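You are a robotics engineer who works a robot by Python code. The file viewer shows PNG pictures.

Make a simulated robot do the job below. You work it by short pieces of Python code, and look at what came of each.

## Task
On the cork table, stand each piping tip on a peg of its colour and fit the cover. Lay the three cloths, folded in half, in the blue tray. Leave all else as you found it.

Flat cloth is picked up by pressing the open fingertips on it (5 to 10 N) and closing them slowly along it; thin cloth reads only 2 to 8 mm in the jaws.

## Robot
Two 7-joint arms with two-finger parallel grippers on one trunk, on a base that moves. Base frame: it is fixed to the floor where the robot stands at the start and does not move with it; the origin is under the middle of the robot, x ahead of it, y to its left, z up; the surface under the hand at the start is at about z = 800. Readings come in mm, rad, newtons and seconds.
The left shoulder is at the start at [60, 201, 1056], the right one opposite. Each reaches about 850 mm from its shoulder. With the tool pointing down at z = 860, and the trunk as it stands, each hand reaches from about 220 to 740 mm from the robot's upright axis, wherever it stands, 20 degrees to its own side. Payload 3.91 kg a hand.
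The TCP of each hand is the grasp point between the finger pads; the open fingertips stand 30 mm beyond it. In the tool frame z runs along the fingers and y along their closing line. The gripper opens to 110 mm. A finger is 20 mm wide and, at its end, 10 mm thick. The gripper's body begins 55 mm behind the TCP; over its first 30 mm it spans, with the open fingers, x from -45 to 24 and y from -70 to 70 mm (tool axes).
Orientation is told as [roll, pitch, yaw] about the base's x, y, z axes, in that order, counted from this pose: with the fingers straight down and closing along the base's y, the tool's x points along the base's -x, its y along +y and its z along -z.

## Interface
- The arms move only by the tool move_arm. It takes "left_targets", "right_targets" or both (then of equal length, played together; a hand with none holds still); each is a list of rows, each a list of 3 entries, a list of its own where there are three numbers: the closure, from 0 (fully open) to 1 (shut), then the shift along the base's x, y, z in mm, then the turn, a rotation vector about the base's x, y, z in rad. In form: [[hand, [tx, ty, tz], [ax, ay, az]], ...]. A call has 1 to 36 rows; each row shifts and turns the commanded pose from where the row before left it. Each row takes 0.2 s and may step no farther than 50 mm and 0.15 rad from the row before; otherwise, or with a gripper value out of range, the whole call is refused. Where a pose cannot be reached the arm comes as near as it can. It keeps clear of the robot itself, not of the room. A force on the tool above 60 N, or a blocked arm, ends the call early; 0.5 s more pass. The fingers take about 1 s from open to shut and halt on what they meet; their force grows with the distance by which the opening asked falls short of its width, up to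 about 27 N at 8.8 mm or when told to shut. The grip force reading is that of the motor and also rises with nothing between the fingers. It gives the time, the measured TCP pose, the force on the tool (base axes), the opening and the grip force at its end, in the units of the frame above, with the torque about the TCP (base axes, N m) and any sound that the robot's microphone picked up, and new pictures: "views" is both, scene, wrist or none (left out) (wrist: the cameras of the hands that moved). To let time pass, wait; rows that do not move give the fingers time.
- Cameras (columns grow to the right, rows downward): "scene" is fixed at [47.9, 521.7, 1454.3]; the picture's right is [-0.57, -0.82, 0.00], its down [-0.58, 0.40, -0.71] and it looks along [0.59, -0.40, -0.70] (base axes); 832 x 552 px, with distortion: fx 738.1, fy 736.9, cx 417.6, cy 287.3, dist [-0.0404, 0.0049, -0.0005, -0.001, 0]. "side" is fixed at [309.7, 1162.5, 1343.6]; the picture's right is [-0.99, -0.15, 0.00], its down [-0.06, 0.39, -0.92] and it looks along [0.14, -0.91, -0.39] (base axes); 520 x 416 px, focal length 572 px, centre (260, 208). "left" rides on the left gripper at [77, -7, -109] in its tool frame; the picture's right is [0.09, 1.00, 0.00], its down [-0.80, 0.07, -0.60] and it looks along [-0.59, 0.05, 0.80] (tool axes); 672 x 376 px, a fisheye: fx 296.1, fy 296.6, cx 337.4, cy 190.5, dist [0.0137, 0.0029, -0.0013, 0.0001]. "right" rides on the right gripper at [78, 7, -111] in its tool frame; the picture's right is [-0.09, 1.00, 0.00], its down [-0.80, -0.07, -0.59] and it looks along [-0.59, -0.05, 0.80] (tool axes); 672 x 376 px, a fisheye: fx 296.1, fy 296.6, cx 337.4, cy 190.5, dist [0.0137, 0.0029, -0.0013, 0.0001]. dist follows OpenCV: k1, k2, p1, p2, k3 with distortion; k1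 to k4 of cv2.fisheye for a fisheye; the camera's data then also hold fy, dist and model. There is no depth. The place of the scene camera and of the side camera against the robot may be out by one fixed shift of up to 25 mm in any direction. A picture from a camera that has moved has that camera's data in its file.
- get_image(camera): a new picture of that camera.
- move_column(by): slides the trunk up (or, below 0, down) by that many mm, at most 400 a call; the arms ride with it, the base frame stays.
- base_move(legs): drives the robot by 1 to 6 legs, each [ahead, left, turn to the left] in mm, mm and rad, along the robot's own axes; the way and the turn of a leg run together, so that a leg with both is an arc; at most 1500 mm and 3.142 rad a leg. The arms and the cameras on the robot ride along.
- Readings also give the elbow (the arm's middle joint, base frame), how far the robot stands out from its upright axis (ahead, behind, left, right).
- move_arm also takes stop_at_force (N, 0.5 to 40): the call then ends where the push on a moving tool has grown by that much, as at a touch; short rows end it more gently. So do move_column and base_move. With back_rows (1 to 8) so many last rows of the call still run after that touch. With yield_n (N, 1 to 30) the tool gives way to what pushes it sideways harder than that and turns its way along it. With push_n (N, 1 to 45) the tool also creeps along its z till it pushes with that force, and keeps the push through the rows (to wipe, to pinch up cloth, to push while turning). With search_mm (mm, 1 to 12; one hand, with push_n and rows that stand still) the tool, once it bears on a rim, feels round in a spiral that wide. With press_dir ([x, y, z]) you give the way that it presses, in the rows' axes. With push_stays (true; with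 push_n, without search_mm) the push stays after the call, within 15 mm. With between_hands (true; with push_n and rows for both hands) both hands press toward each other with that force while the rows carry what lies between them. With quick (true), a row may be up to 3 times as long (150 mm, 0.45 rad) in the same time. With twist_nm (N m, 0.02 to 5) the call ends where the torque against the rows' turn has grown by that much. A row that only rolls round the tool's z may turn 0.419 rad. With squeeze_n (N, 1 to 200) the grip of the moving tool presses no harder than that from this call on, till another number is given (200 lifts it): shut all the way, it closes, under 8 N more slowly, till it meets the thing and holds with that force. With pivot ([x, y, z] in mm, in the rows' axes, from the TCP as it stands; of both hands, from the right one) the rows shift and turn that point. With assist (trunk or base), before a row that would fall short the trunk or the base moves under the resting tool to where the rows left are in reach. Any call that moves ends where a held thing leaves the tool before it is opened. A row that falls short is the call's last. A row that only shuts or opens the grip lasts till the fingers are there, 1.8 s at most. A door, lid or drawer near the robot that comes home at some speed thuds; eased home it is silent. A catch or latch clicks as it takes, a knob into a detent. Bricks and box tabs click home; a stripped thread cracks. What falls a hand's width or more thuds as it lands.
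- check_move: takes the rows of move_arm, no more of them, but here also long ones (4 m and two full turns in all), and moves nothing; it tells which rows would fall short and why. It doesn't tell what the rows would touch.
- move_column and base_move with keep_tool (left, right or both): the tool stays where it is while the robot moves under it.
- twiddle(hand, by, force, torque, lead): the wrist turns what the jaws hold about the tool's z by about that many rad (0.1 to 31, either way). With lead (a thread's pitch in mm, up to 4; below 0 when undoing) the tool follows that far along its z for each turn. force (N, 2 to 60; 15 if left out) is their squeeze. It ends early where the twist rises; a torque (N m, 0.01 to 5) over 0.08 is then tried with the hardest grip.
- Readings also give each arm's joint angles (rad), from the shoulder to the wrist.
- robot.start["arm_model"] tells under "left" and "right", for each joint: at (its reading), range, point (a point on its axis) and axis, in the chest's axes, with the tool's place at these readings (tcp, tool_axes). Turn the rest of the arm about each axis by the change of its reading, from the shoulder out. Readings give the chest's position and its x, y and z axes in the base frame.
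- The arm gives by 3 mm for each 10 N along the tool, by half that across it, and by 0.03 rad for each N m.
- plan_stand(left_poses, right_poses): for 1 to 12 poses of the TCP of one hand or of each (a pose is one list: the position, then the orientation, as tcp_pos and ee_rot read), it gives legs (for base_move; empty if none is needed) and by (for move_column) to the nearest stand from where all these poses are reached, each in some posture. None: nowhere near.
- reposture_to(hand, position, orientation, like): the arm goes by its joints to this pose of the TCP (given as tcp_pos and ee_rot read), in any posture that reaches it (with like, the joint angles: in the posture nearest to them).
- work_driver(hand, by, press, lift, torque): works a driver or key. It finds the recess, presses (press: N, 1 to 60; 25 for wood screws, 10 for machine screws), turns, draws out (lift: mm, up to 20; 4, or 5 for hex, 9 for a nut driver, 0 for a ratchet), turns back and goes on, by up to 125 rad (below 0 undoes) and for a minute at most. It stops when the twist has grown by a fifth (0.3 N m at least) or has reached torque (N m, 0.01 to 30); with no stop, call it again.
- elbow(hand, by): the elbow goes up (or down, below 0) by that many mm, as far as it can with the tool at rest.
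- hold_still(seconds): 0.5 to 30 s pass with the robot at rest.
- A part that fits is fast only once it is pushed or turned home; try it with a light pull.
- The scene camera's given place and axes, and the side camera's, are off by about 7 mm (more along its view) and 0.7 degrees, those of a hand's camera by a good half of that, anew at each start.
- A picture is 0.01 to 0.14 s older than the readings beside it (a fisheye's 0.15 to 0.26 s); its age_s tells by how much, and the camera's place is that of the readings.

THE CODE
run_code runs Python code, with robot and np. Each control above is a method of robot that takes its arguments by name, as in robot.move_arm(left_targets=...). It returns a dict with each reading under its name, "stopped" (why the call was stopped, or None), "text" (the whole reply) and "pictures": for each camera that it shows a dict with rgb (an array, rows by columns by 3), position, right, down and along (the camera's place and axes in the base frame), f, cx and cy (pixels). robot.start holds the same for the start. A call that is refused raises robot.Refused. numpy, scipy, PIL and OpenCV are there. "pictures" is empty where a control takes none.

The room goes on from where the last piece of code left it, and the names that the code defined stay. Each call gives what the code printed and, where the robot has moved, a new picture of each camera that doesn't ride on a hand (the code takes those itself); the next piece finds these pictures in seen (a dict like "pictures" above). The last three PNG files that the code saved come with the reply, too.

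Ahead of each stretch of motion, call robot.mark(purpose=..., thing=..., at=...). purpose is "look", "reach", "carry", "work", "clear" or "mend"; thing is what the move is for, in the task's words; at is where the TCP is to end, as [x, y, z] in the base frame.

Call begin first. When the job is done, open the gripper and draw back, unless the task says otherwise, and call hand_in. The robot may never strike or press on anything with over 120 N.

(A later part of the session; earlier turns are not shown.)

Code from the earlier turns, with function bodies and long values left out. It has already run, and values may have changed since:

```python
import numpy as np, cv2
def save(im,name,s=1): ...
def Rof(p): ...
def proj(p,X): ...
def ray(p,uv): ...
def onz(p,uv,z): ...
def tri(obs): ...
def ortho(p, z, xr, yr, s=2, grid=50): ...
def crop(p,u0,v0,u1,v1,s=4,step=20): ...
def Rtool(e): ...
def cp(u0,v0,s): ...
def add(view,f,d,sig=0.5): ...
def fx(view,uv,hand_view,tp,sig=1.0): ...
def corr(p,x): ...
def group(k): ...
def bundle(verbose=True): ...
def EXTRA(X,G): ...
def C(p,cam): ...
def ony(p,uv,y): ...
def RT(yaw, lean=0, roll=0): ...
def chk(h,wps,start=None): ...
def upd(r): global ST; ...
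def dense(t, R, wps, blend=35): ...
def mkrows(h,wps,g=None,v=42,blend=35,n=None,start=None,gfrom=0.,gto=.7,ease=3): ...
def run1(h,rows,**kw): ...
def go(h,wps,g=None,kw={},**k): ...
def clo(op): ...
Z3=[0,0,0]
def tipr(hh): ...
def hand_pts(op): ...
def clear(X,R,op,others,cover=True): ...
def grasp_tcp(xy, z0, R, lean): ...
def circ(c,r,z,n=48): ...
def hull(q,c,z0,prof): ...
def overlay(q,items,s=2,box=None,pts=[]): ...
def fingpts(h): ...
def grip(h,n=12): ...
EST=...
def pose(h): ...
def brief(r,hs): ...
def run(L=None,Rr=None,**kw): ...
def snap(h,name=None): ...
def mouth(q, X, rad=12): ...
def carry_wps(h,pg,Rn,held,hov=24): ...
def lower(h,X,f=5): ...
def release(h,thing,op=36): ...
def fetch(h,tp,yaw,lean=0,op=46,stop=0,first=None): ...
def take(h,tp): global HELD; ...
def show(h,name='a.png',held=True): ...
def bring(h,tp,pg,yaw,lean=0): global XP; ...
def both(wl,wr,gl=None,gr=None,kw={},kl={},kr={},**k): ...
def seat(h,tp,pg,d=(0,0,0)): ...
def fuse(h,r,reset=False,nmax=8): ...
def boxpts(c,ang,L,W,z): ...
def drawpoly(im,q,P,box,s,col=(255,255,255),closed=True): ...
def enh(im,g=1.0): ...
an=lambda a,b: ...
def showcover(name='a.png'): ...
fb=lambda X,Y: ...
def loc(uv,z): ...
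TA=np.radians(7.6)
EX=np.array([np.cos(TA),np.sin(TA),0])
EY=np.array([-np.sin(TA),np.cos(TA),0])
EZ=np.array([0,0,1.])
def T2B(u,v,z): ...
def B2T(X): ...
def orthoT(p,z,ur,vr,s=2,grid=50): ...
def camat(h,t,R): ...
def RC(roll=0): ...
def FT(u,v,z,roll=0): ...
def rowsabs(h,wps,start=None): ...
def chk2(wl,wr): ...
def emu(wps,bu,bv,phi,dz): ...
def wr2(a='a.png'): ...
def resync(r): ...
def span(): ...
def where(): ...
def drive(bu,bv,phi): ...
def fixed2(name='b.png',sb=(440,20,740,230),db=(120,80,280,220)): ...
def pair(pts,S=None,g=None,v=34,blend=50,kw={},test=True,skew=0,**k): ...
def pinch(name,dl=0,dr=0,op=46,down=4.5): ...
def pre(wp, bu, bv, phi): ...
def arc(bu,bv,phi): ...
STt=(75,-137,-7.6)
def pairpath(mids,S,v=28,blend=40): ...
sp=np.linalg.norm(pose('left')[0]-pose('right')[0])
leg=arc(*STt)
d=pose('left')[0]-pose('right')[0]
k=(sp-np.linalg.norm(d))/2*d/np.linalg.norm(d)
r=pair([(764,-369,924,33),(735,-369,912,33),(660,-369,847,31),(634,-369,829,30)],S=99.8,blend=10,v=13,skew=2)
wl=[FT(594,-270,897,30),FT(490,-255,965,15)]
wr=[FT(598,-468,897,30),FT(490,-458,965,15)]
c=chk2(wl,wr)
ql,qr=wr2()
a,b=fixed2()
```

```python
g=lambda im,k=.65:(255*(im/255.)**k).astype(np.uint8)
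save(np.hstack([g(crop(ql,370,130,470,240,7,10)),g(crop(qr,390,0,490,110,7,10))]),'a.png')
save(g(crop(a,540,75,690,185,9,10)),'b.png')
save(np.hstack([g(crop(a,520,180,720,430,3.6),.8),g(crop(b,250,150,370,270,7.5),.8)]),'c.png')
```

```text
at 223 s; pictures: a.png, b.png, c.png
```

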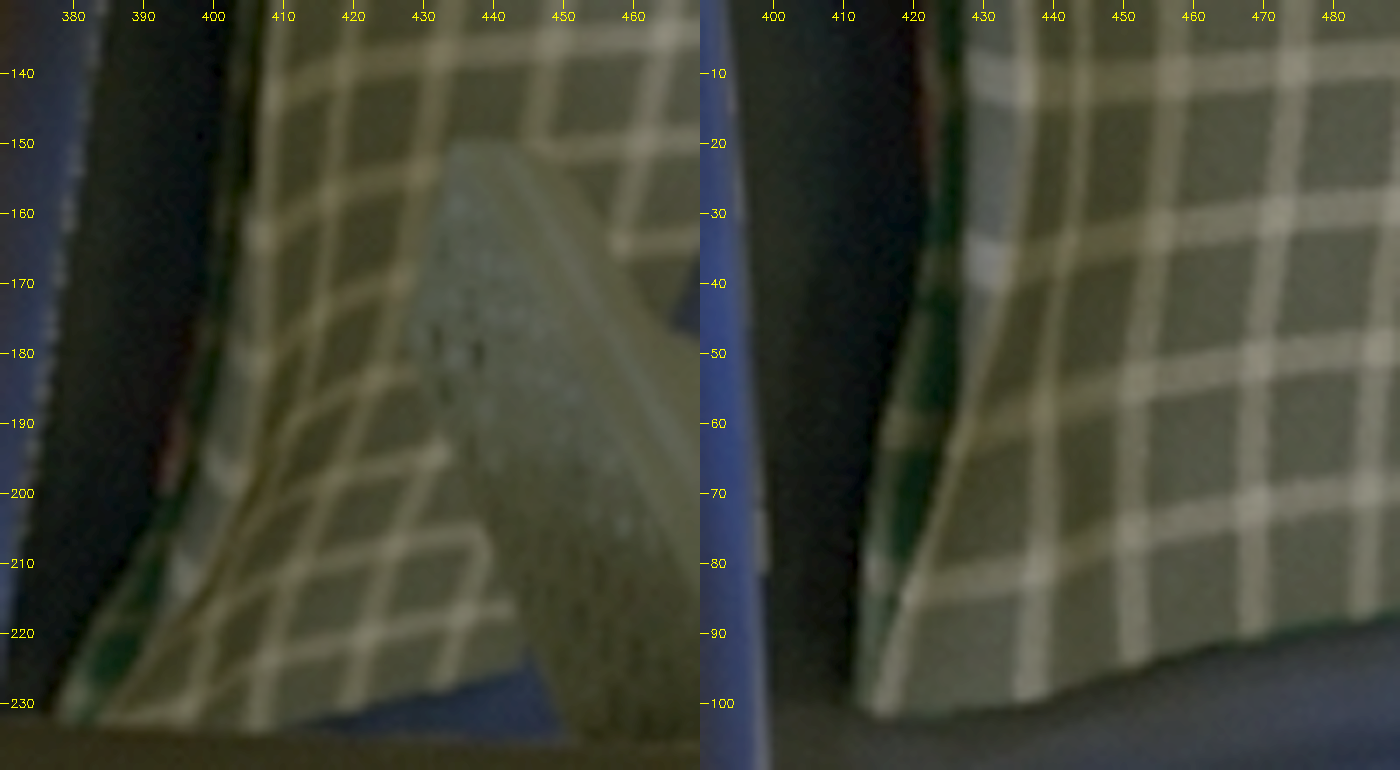

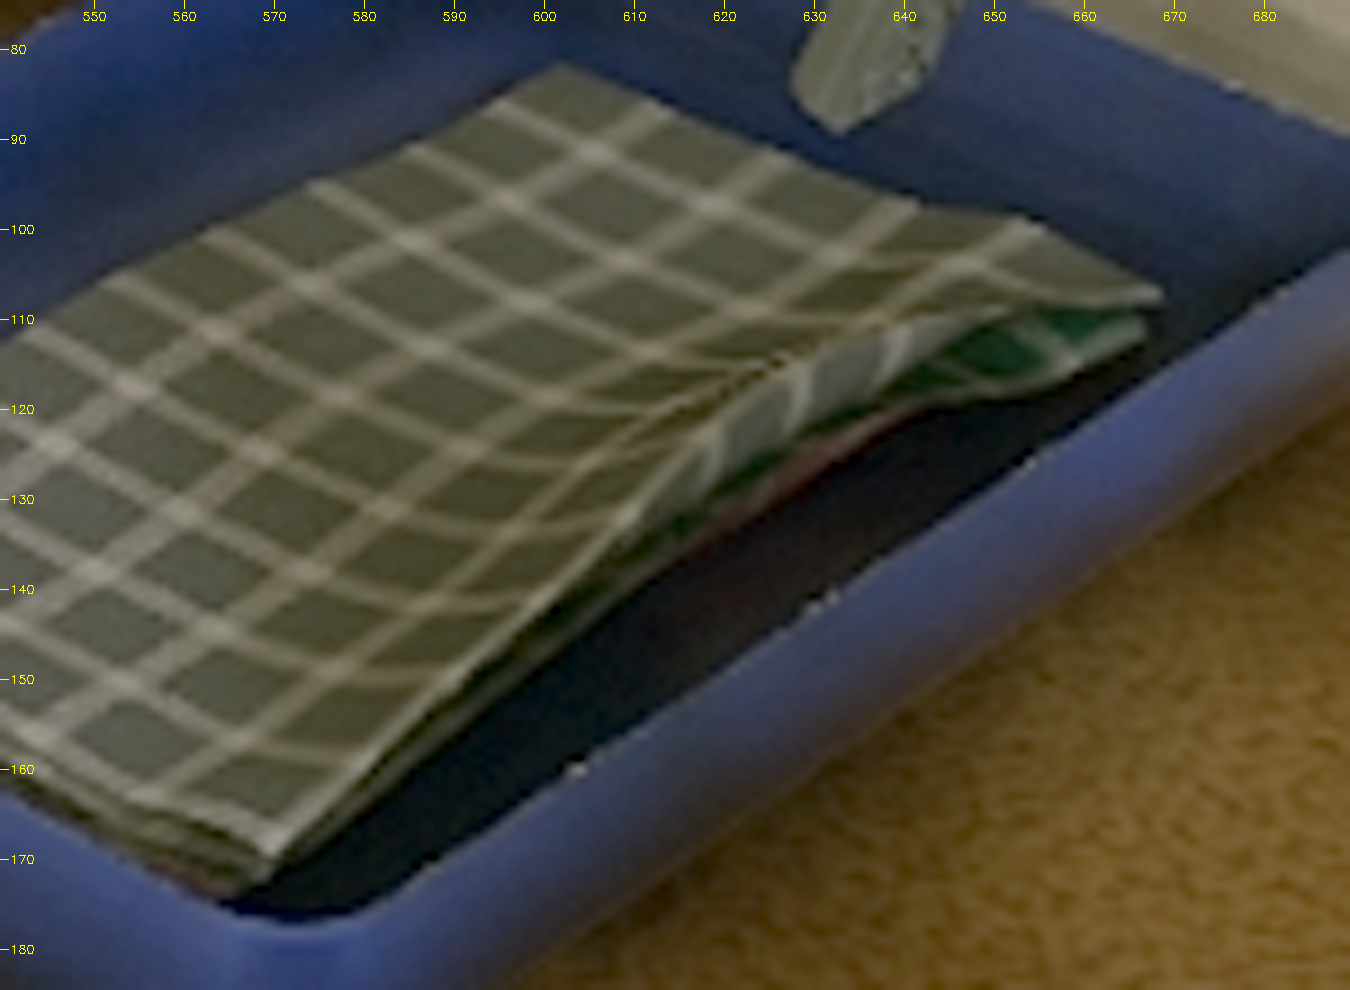

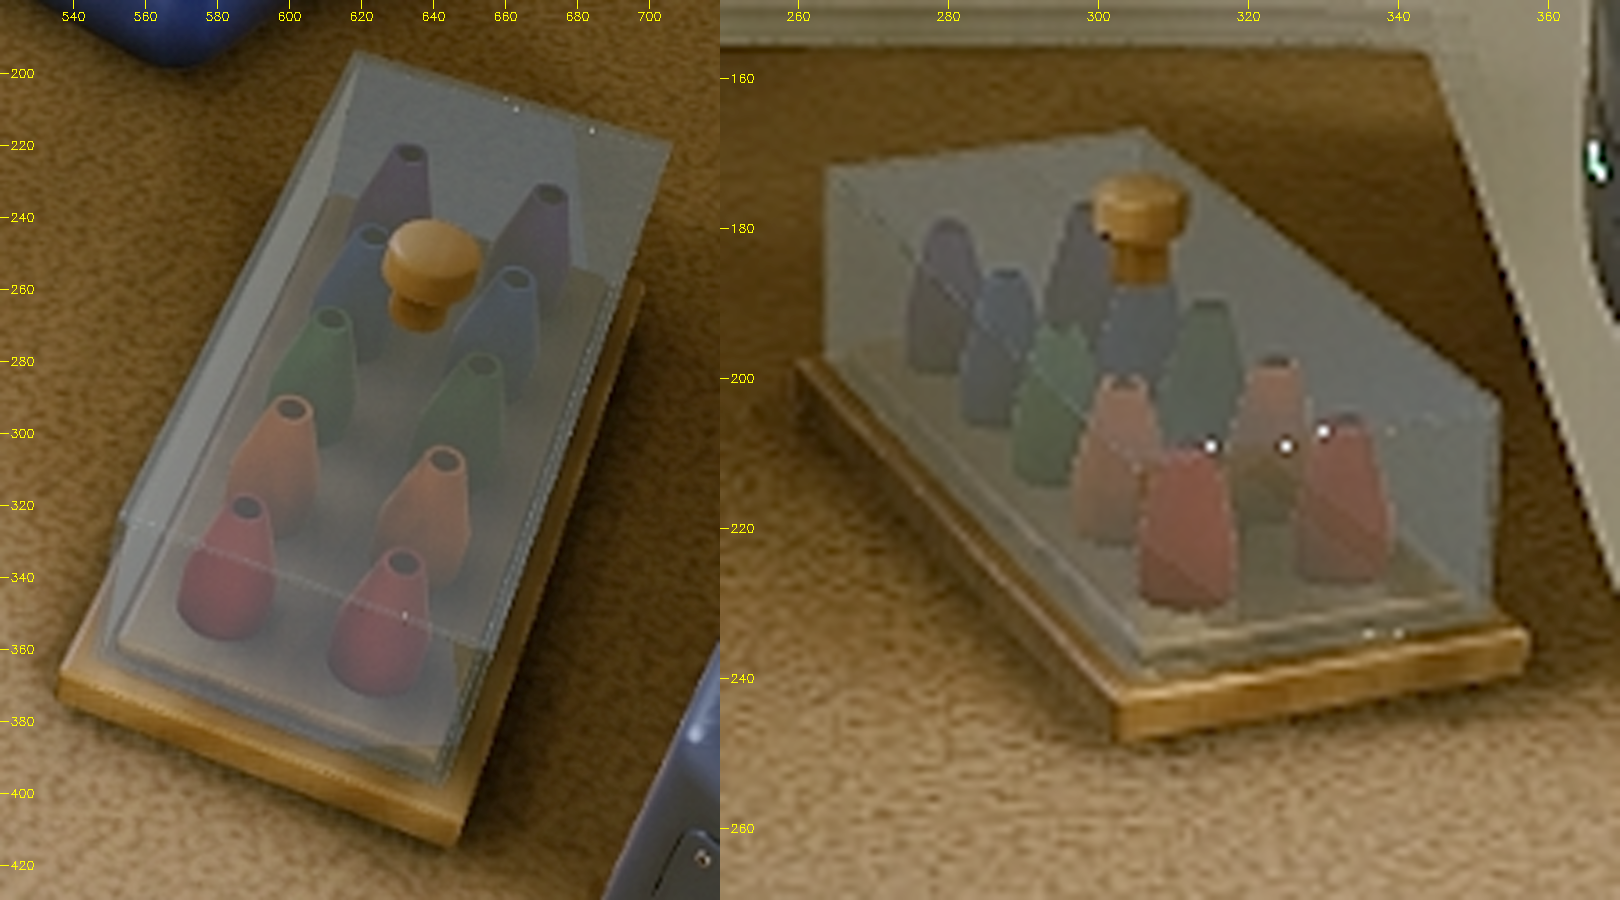

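```python
fl=cp(370,130,7);fr=lambda X,Y:cp(390,0,7)(X-700,Y);fs=cp(540,75,9)
for n,obs in dict(s5=[(ql,fl(260,365)),(a,fs(712,430))],s6=[(ql,fl(240,485)),(qr,fr(1027,88)),(a,fs(803,368))],s7=[(ql,fl(200,585)),(qr,fr(1008,275)),(a,fs(895,328))],s8=[(qr,fr(960,440)),(a,fs(985,308))],
   s9=[(qr,fr(905,592)),(a,fs(1075,302))],corner=[(qr,fr(878,715)),(a,fs(1162,295))],flat=[(qr,fr(1255,503)),(a,fs(715,205))],leftcorner=[(ql,(410,77)),(a,fs(272,850))],farR=[(qr,(498,87)),(a,fs(565,63))],farL=[(ql,(491.5,77.5)),(a,(499.5,139))]).items():
    X,e=tri(obs);print(n,B2T(X)[0].round(1),e)
```

```text
s5 [ 628.4 -376.6  834.5] [1.0, 1.0]
s6 [ 628.8 -402.2  836.8] [0.5, 0.3, 0.4]
s7 [ 627.9 -429.4  833.9] [0.7, 0.4, 0.8]
s8 [ 624.9 -454.6  828.2] [1.5, 1.5]
s9 [ 620.7 -479.8  820.8] [2.0, 2.0]
corner [ 616.9 -501.2  816.6] [0.5, 0.5]
flat [ 693.9 -473.4  811.6] [0.7, 0.7]
leftcorner [ 612.7 -244.7  818.6] [2.0, 2.0]
farR [ 746.8 -497.5  810.3] [0.2, 0.2]
farL [ 742.  -235.2  810.2] [1.5, 1.5]
at 223 s; pictures: none, as the robot has not moved
```

```python
Rp=RT(np.degrees(TA))
def F2(u,v,z): return (T2B(u,v,z)+[0,0,30],Rp)
w=[F2(632,-404,905),F2(632,-404,843)]
c=chk('right',w+[F2(624,-404,810)])['text'];print(c);assert c=='every row is in reach'
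robot.mark(purpose='reach',thing='folded cloths',at=w[-1][0].tolist())
rows=mkrows('right',w,clo(42),blend=30,v=40);c=robot.check_move(right_targets=rows)['text'];print(c);assert c=='every row is in reach'
run(Rr=rows)
robot.mark(purpose='work',thing='folded cloths',at=F2(624,-404,811)[0].tolist())
rows=[[clo(42),(du*EX-dz*EZ).tolist(),Z3] for du,dz in[(-1,5),(-1.5,5),(-2,5),(-1.5,5),(-1,4),(-.7,3),(-.3,2.5),(0,2),(0,1.5),(0,1.2)]]
r=run(Rr=rows,stop_at_force=4)
where();ql,qr=wr2();a,b=fixed2()
```

```text
every row is in reach
every row is in reach
t 226.2 stopped: None
  right [680.6, -316.8, 874.5] [0.002, 0.002, 0.128] est [ 680.  -316.9  873.2] F [1.0, -0.4, 0.0] open 41.9 gf 0.1
  (pose of right taken from the reading; off by [ 1.5 -1.7  9.2] [ 0.003 -0.001 -0.004] )
t 228.4 stopped: stopped in row 8 (right hand): the force on the tool changed by as much as was asked; the commanded pose now lies on the row's line, as far along as the tool got
  right [673.6, -319.6, 848.3] [0.003, -0.001, 0.128] est [ 673.6 -319.6  848.3] F [-0.1, 1.1, 1.5] open 41.9 gf 0.0
   ["stopped in row 8 (right hand): the force on the tool changed by as much as was asked; the commanded pose now lies on the row's line, as far along as the tool got"]
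left tips at [ 490.3 -254.5  964.9]
right tips at [ 625.4 -405.8  818.3]
at 229 s; pictures: scene, side, a.png, b.png
```

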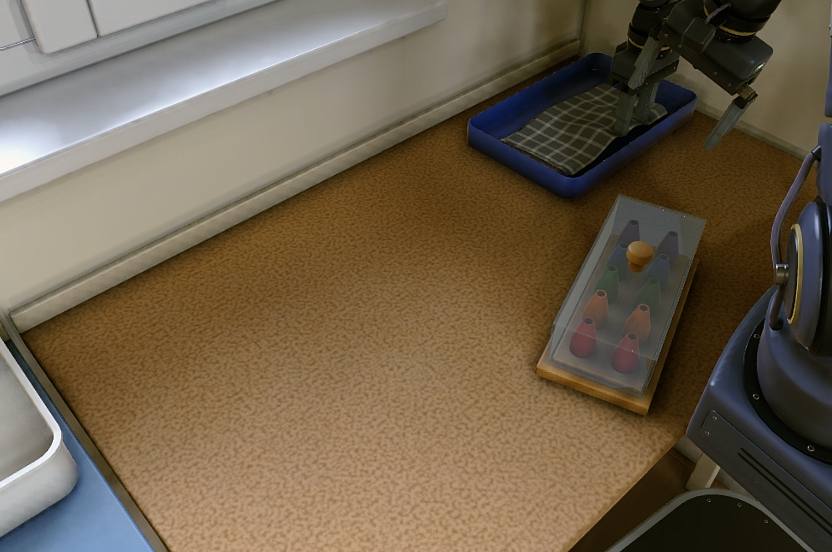

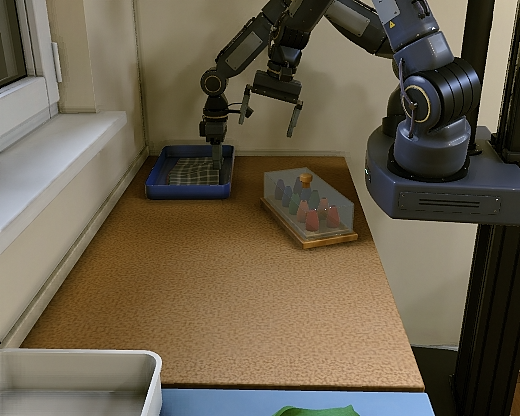

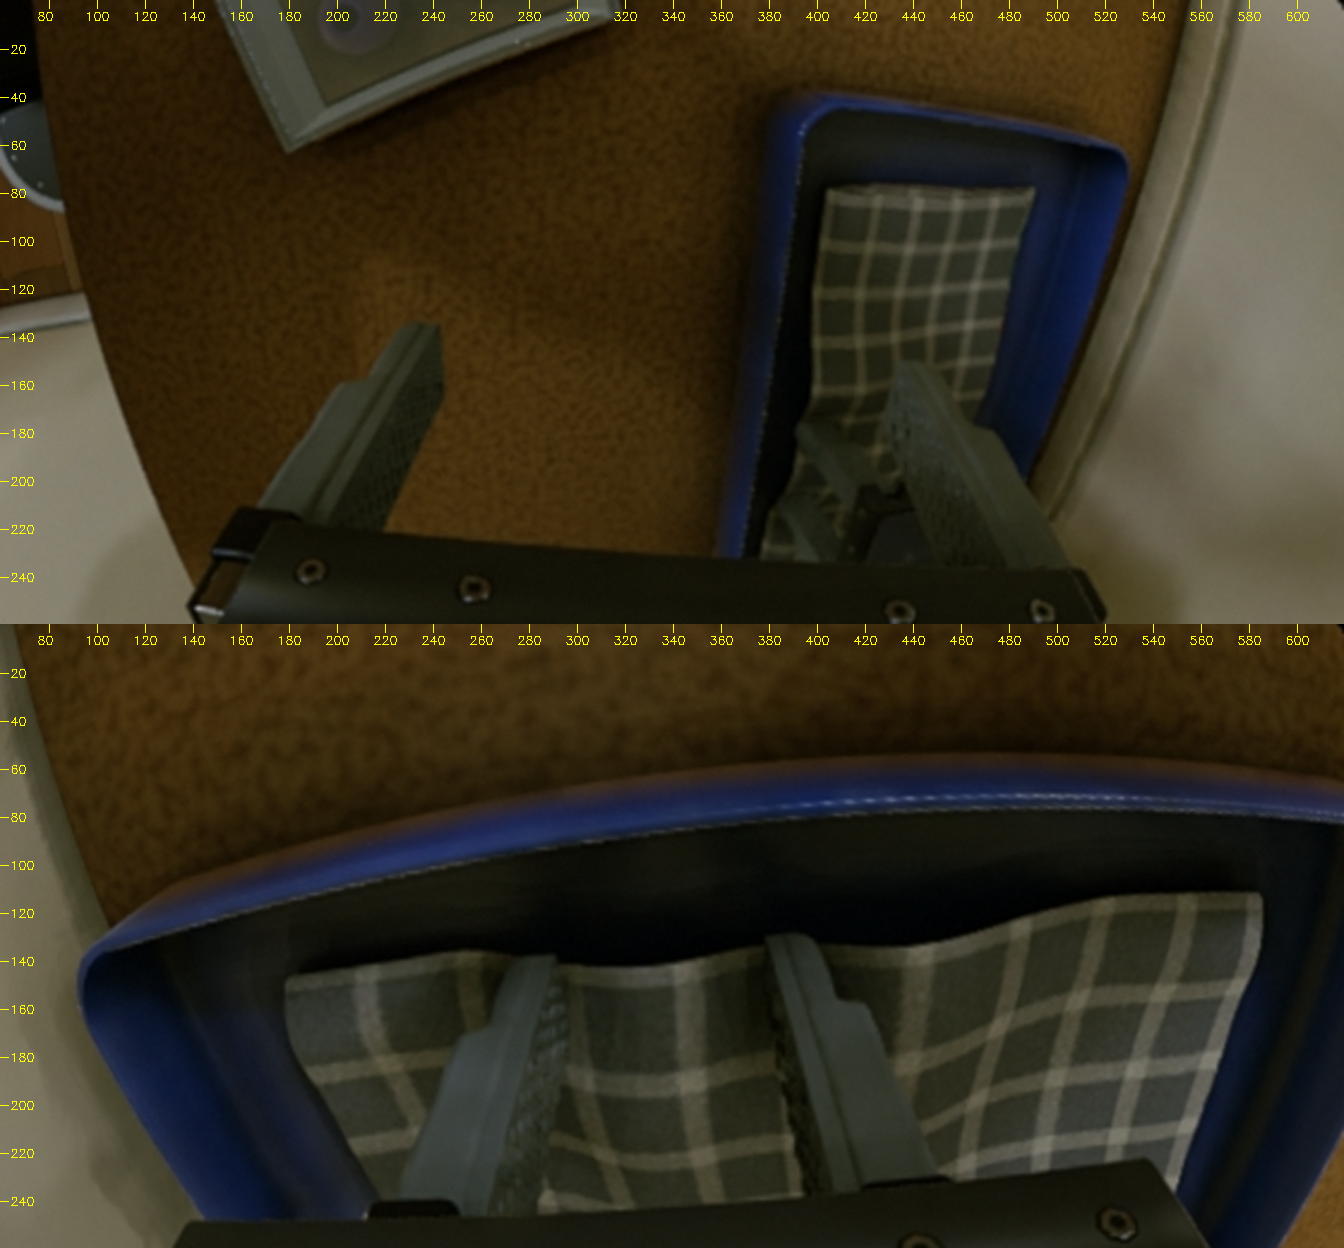

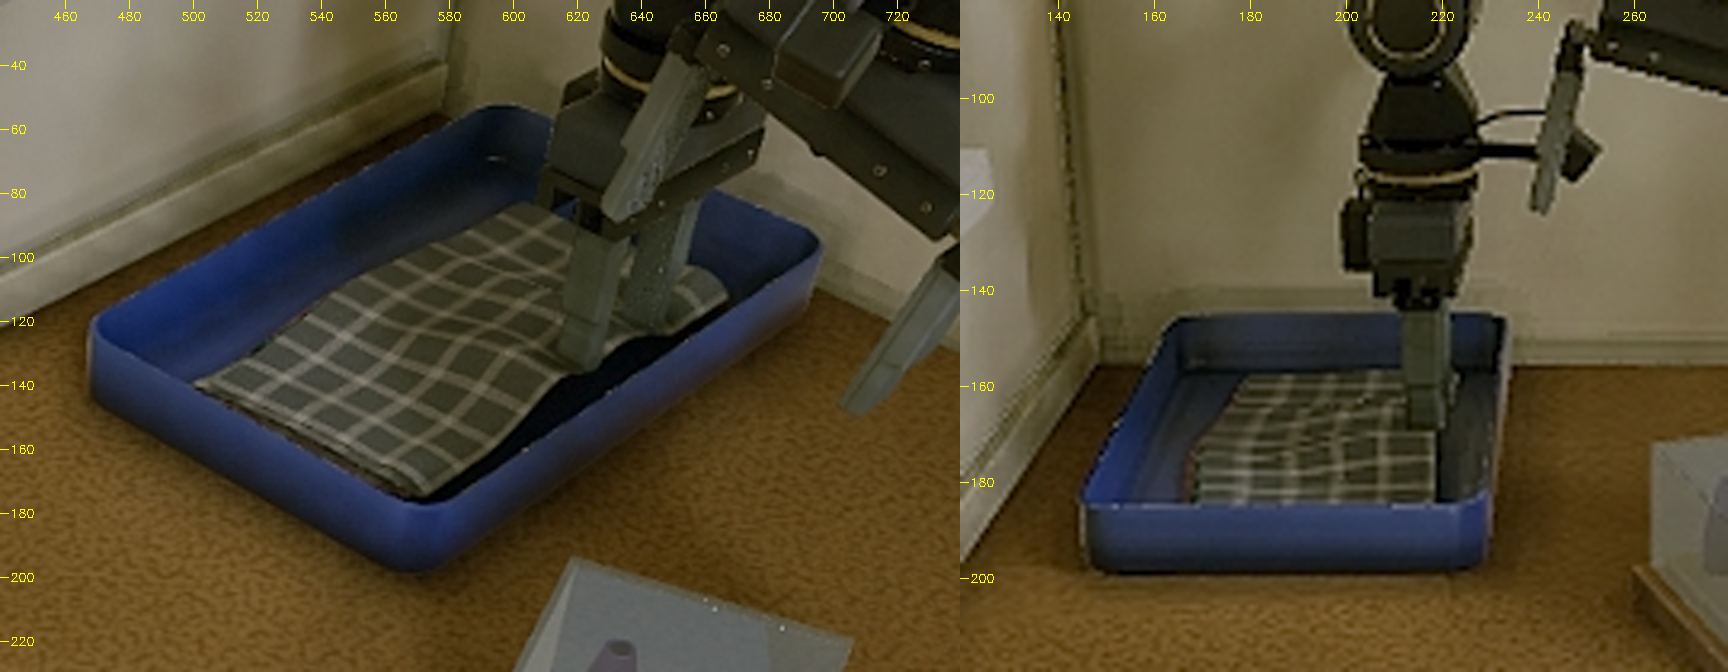

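```python
t,R=pose('right')
w=[(t+[0,0,70],R),F2(570,-450,965)]
rows=mkrows('right',w,0.,blend=30,v=28,gfrom=.4,gto=1.);c=robot.check_move(right_targets=rows)['text'];print(c);assert c=='every row is in reach'
robot.mark(purpose='clear',thing='folded cloths',at=w[-1][0].tolist())
run(Rr=rows)
ql,qr=wr2();a,b=fixed2()
save(g(crop(a,470,60,700,200,6,10)),'c.png')
```

```text
every row is in reach
t 230.9 stopped: None
  right [621.1, -368.7, 995.2] [-0.004, 0.001, 0.134] est [ 622.8 -369.7  995.1] F [-1.1, -0.3, -0.3] open 109.9 gf 0.1
at 231 s; pictures: scene, side, a.png, b.png, c.png
```

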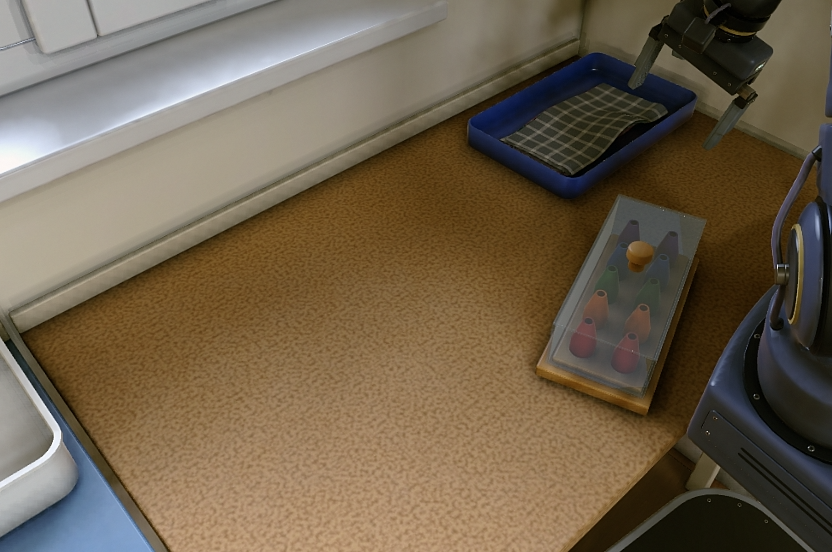

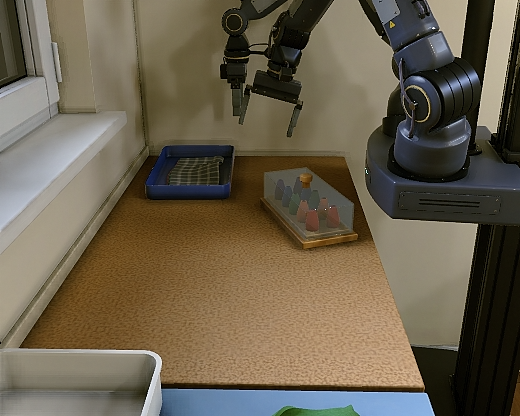

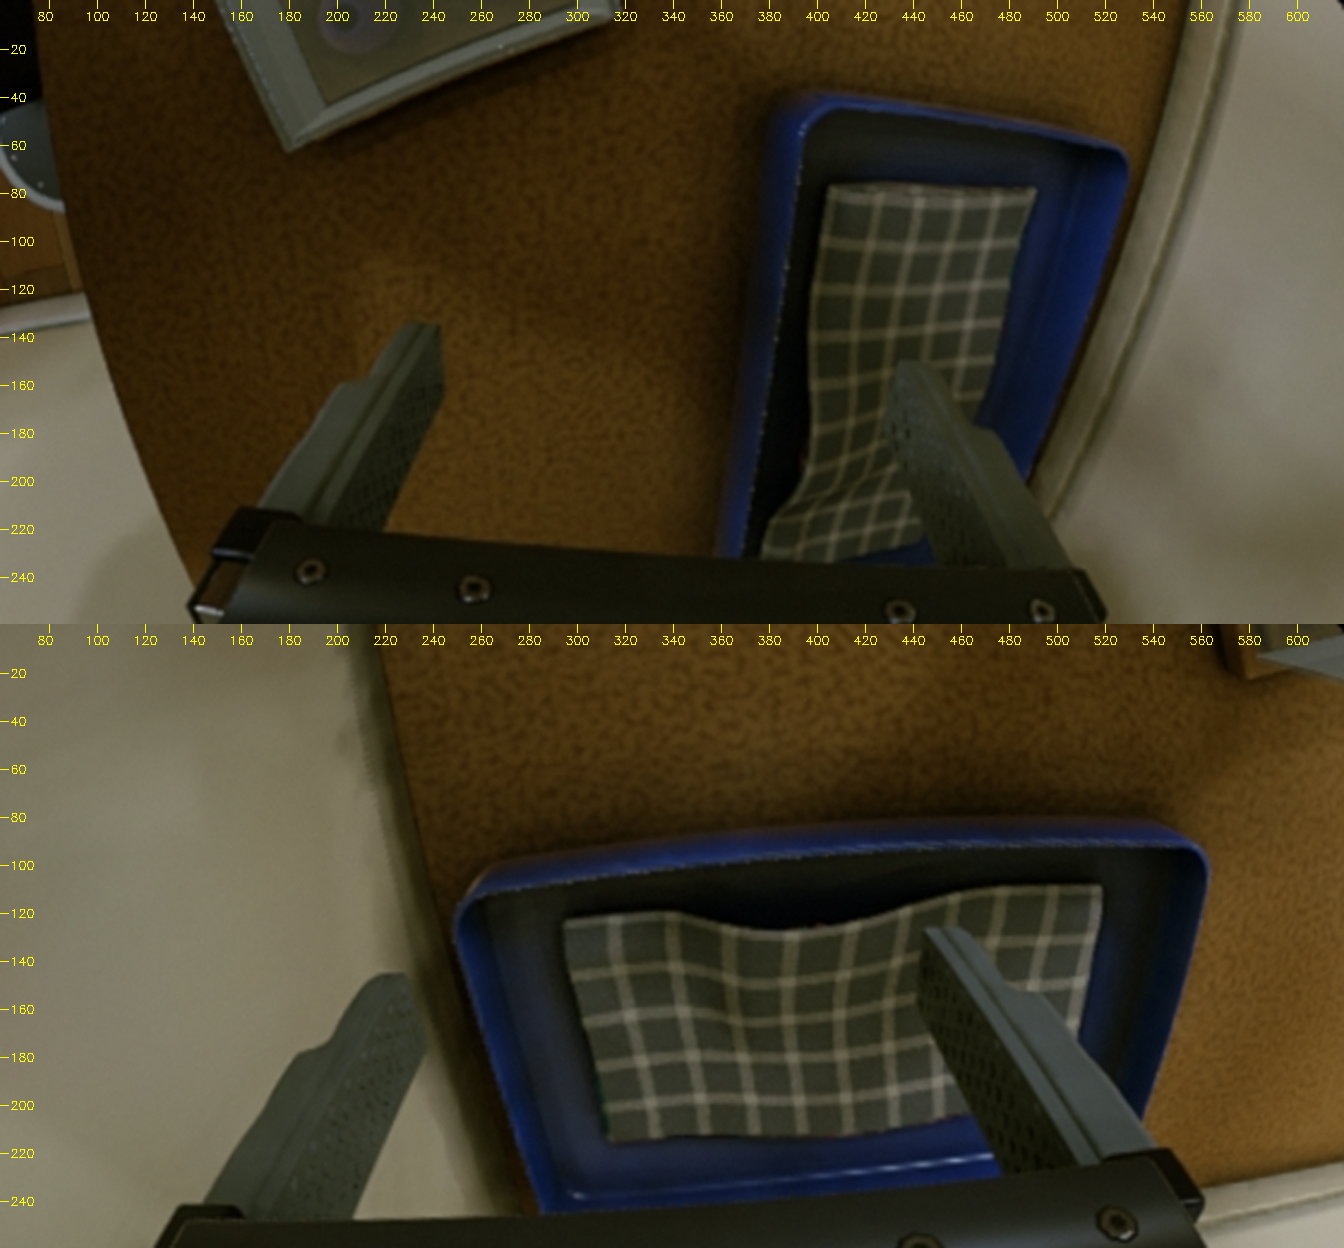

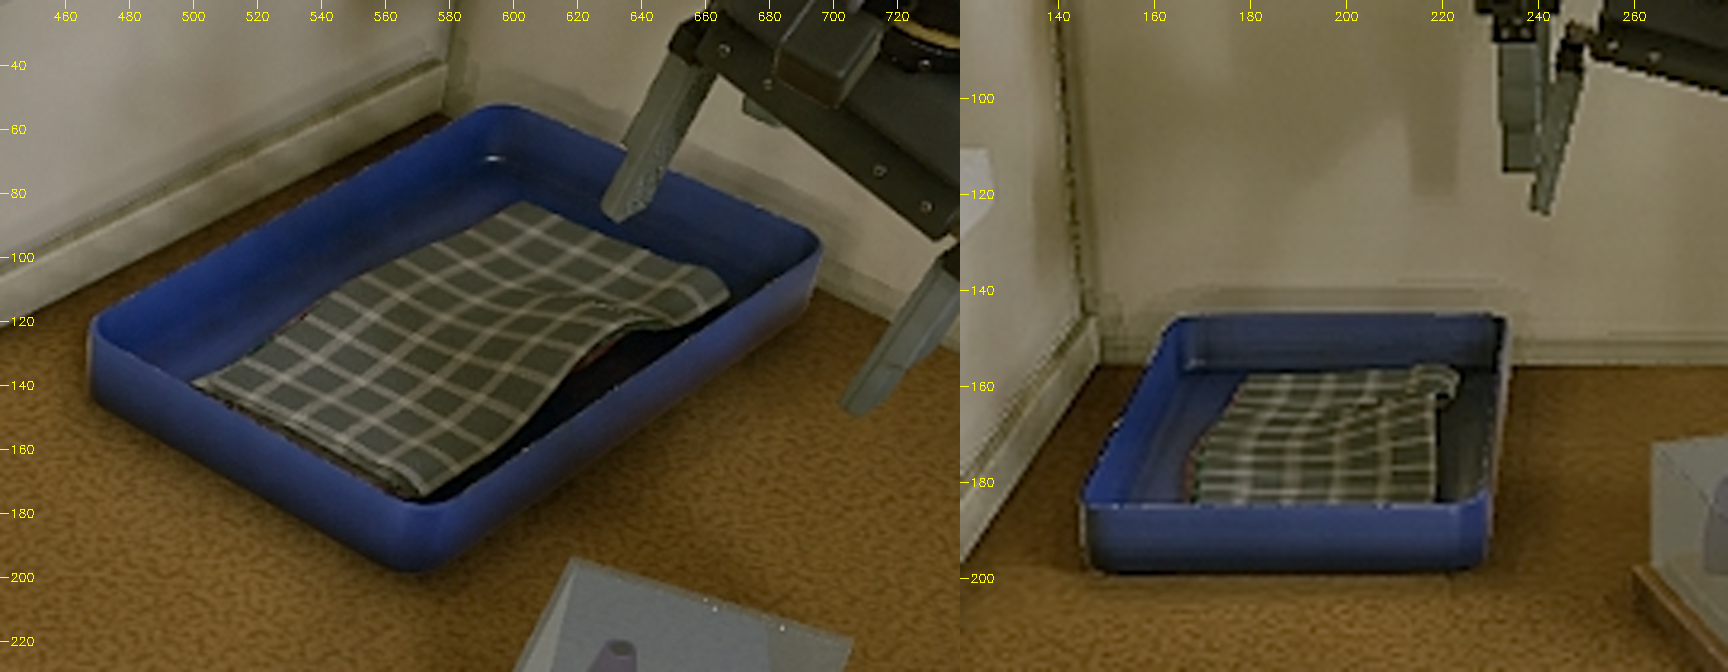

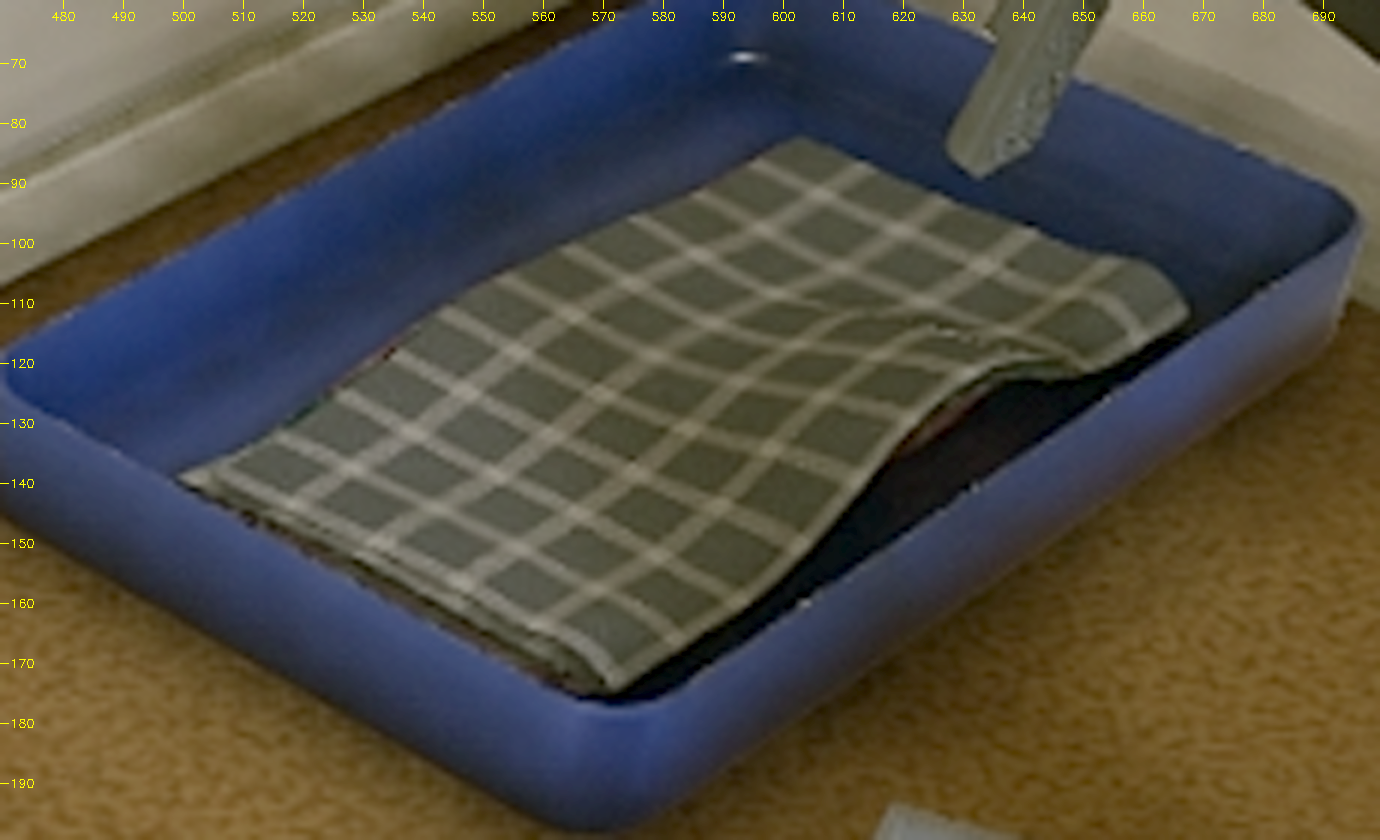

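```python
fs=cp(470,60,6)
for n,obs in dict(s6=[(qr,(391,127.5)),(a,fs(955,390))],s7=[(qr,(366,126)),(a,fs(1025,362))],s5=[(qr,(415,124)),(a,fs(905,425))],cornerR=[(qr,(294,122.5)),(a,fs(1189,314))],cornerL=[(qr,(518.5,108)),(a,fs(612,685))],farR=[(qr,(313,215)),(a,fs(800,137))]).items():
    X,e=tri(obs);print(n,B2T(X)[0].round(1),e)
```

```text
s6 [ 624.2 -399.   824.3] [0.2, 0.2]
s7 [ 620.5 -424.3  824.1] [0.5, 0.5]
s5 [ 621.8 -374.2  825.3] [0.2, 0.2]
cornerR [ 615.5 -498.   810.7] [0.3, 0.3]
cornerL [ 611.4 -246.5  811.9] [0.1, 0.1]
farR [ 744.5 -496.   810.3] [0.2, 0.2]
at 231 s; pictures: none, as the robot has not moved
```

Request:
hand_in()

```text
Handed in.
```

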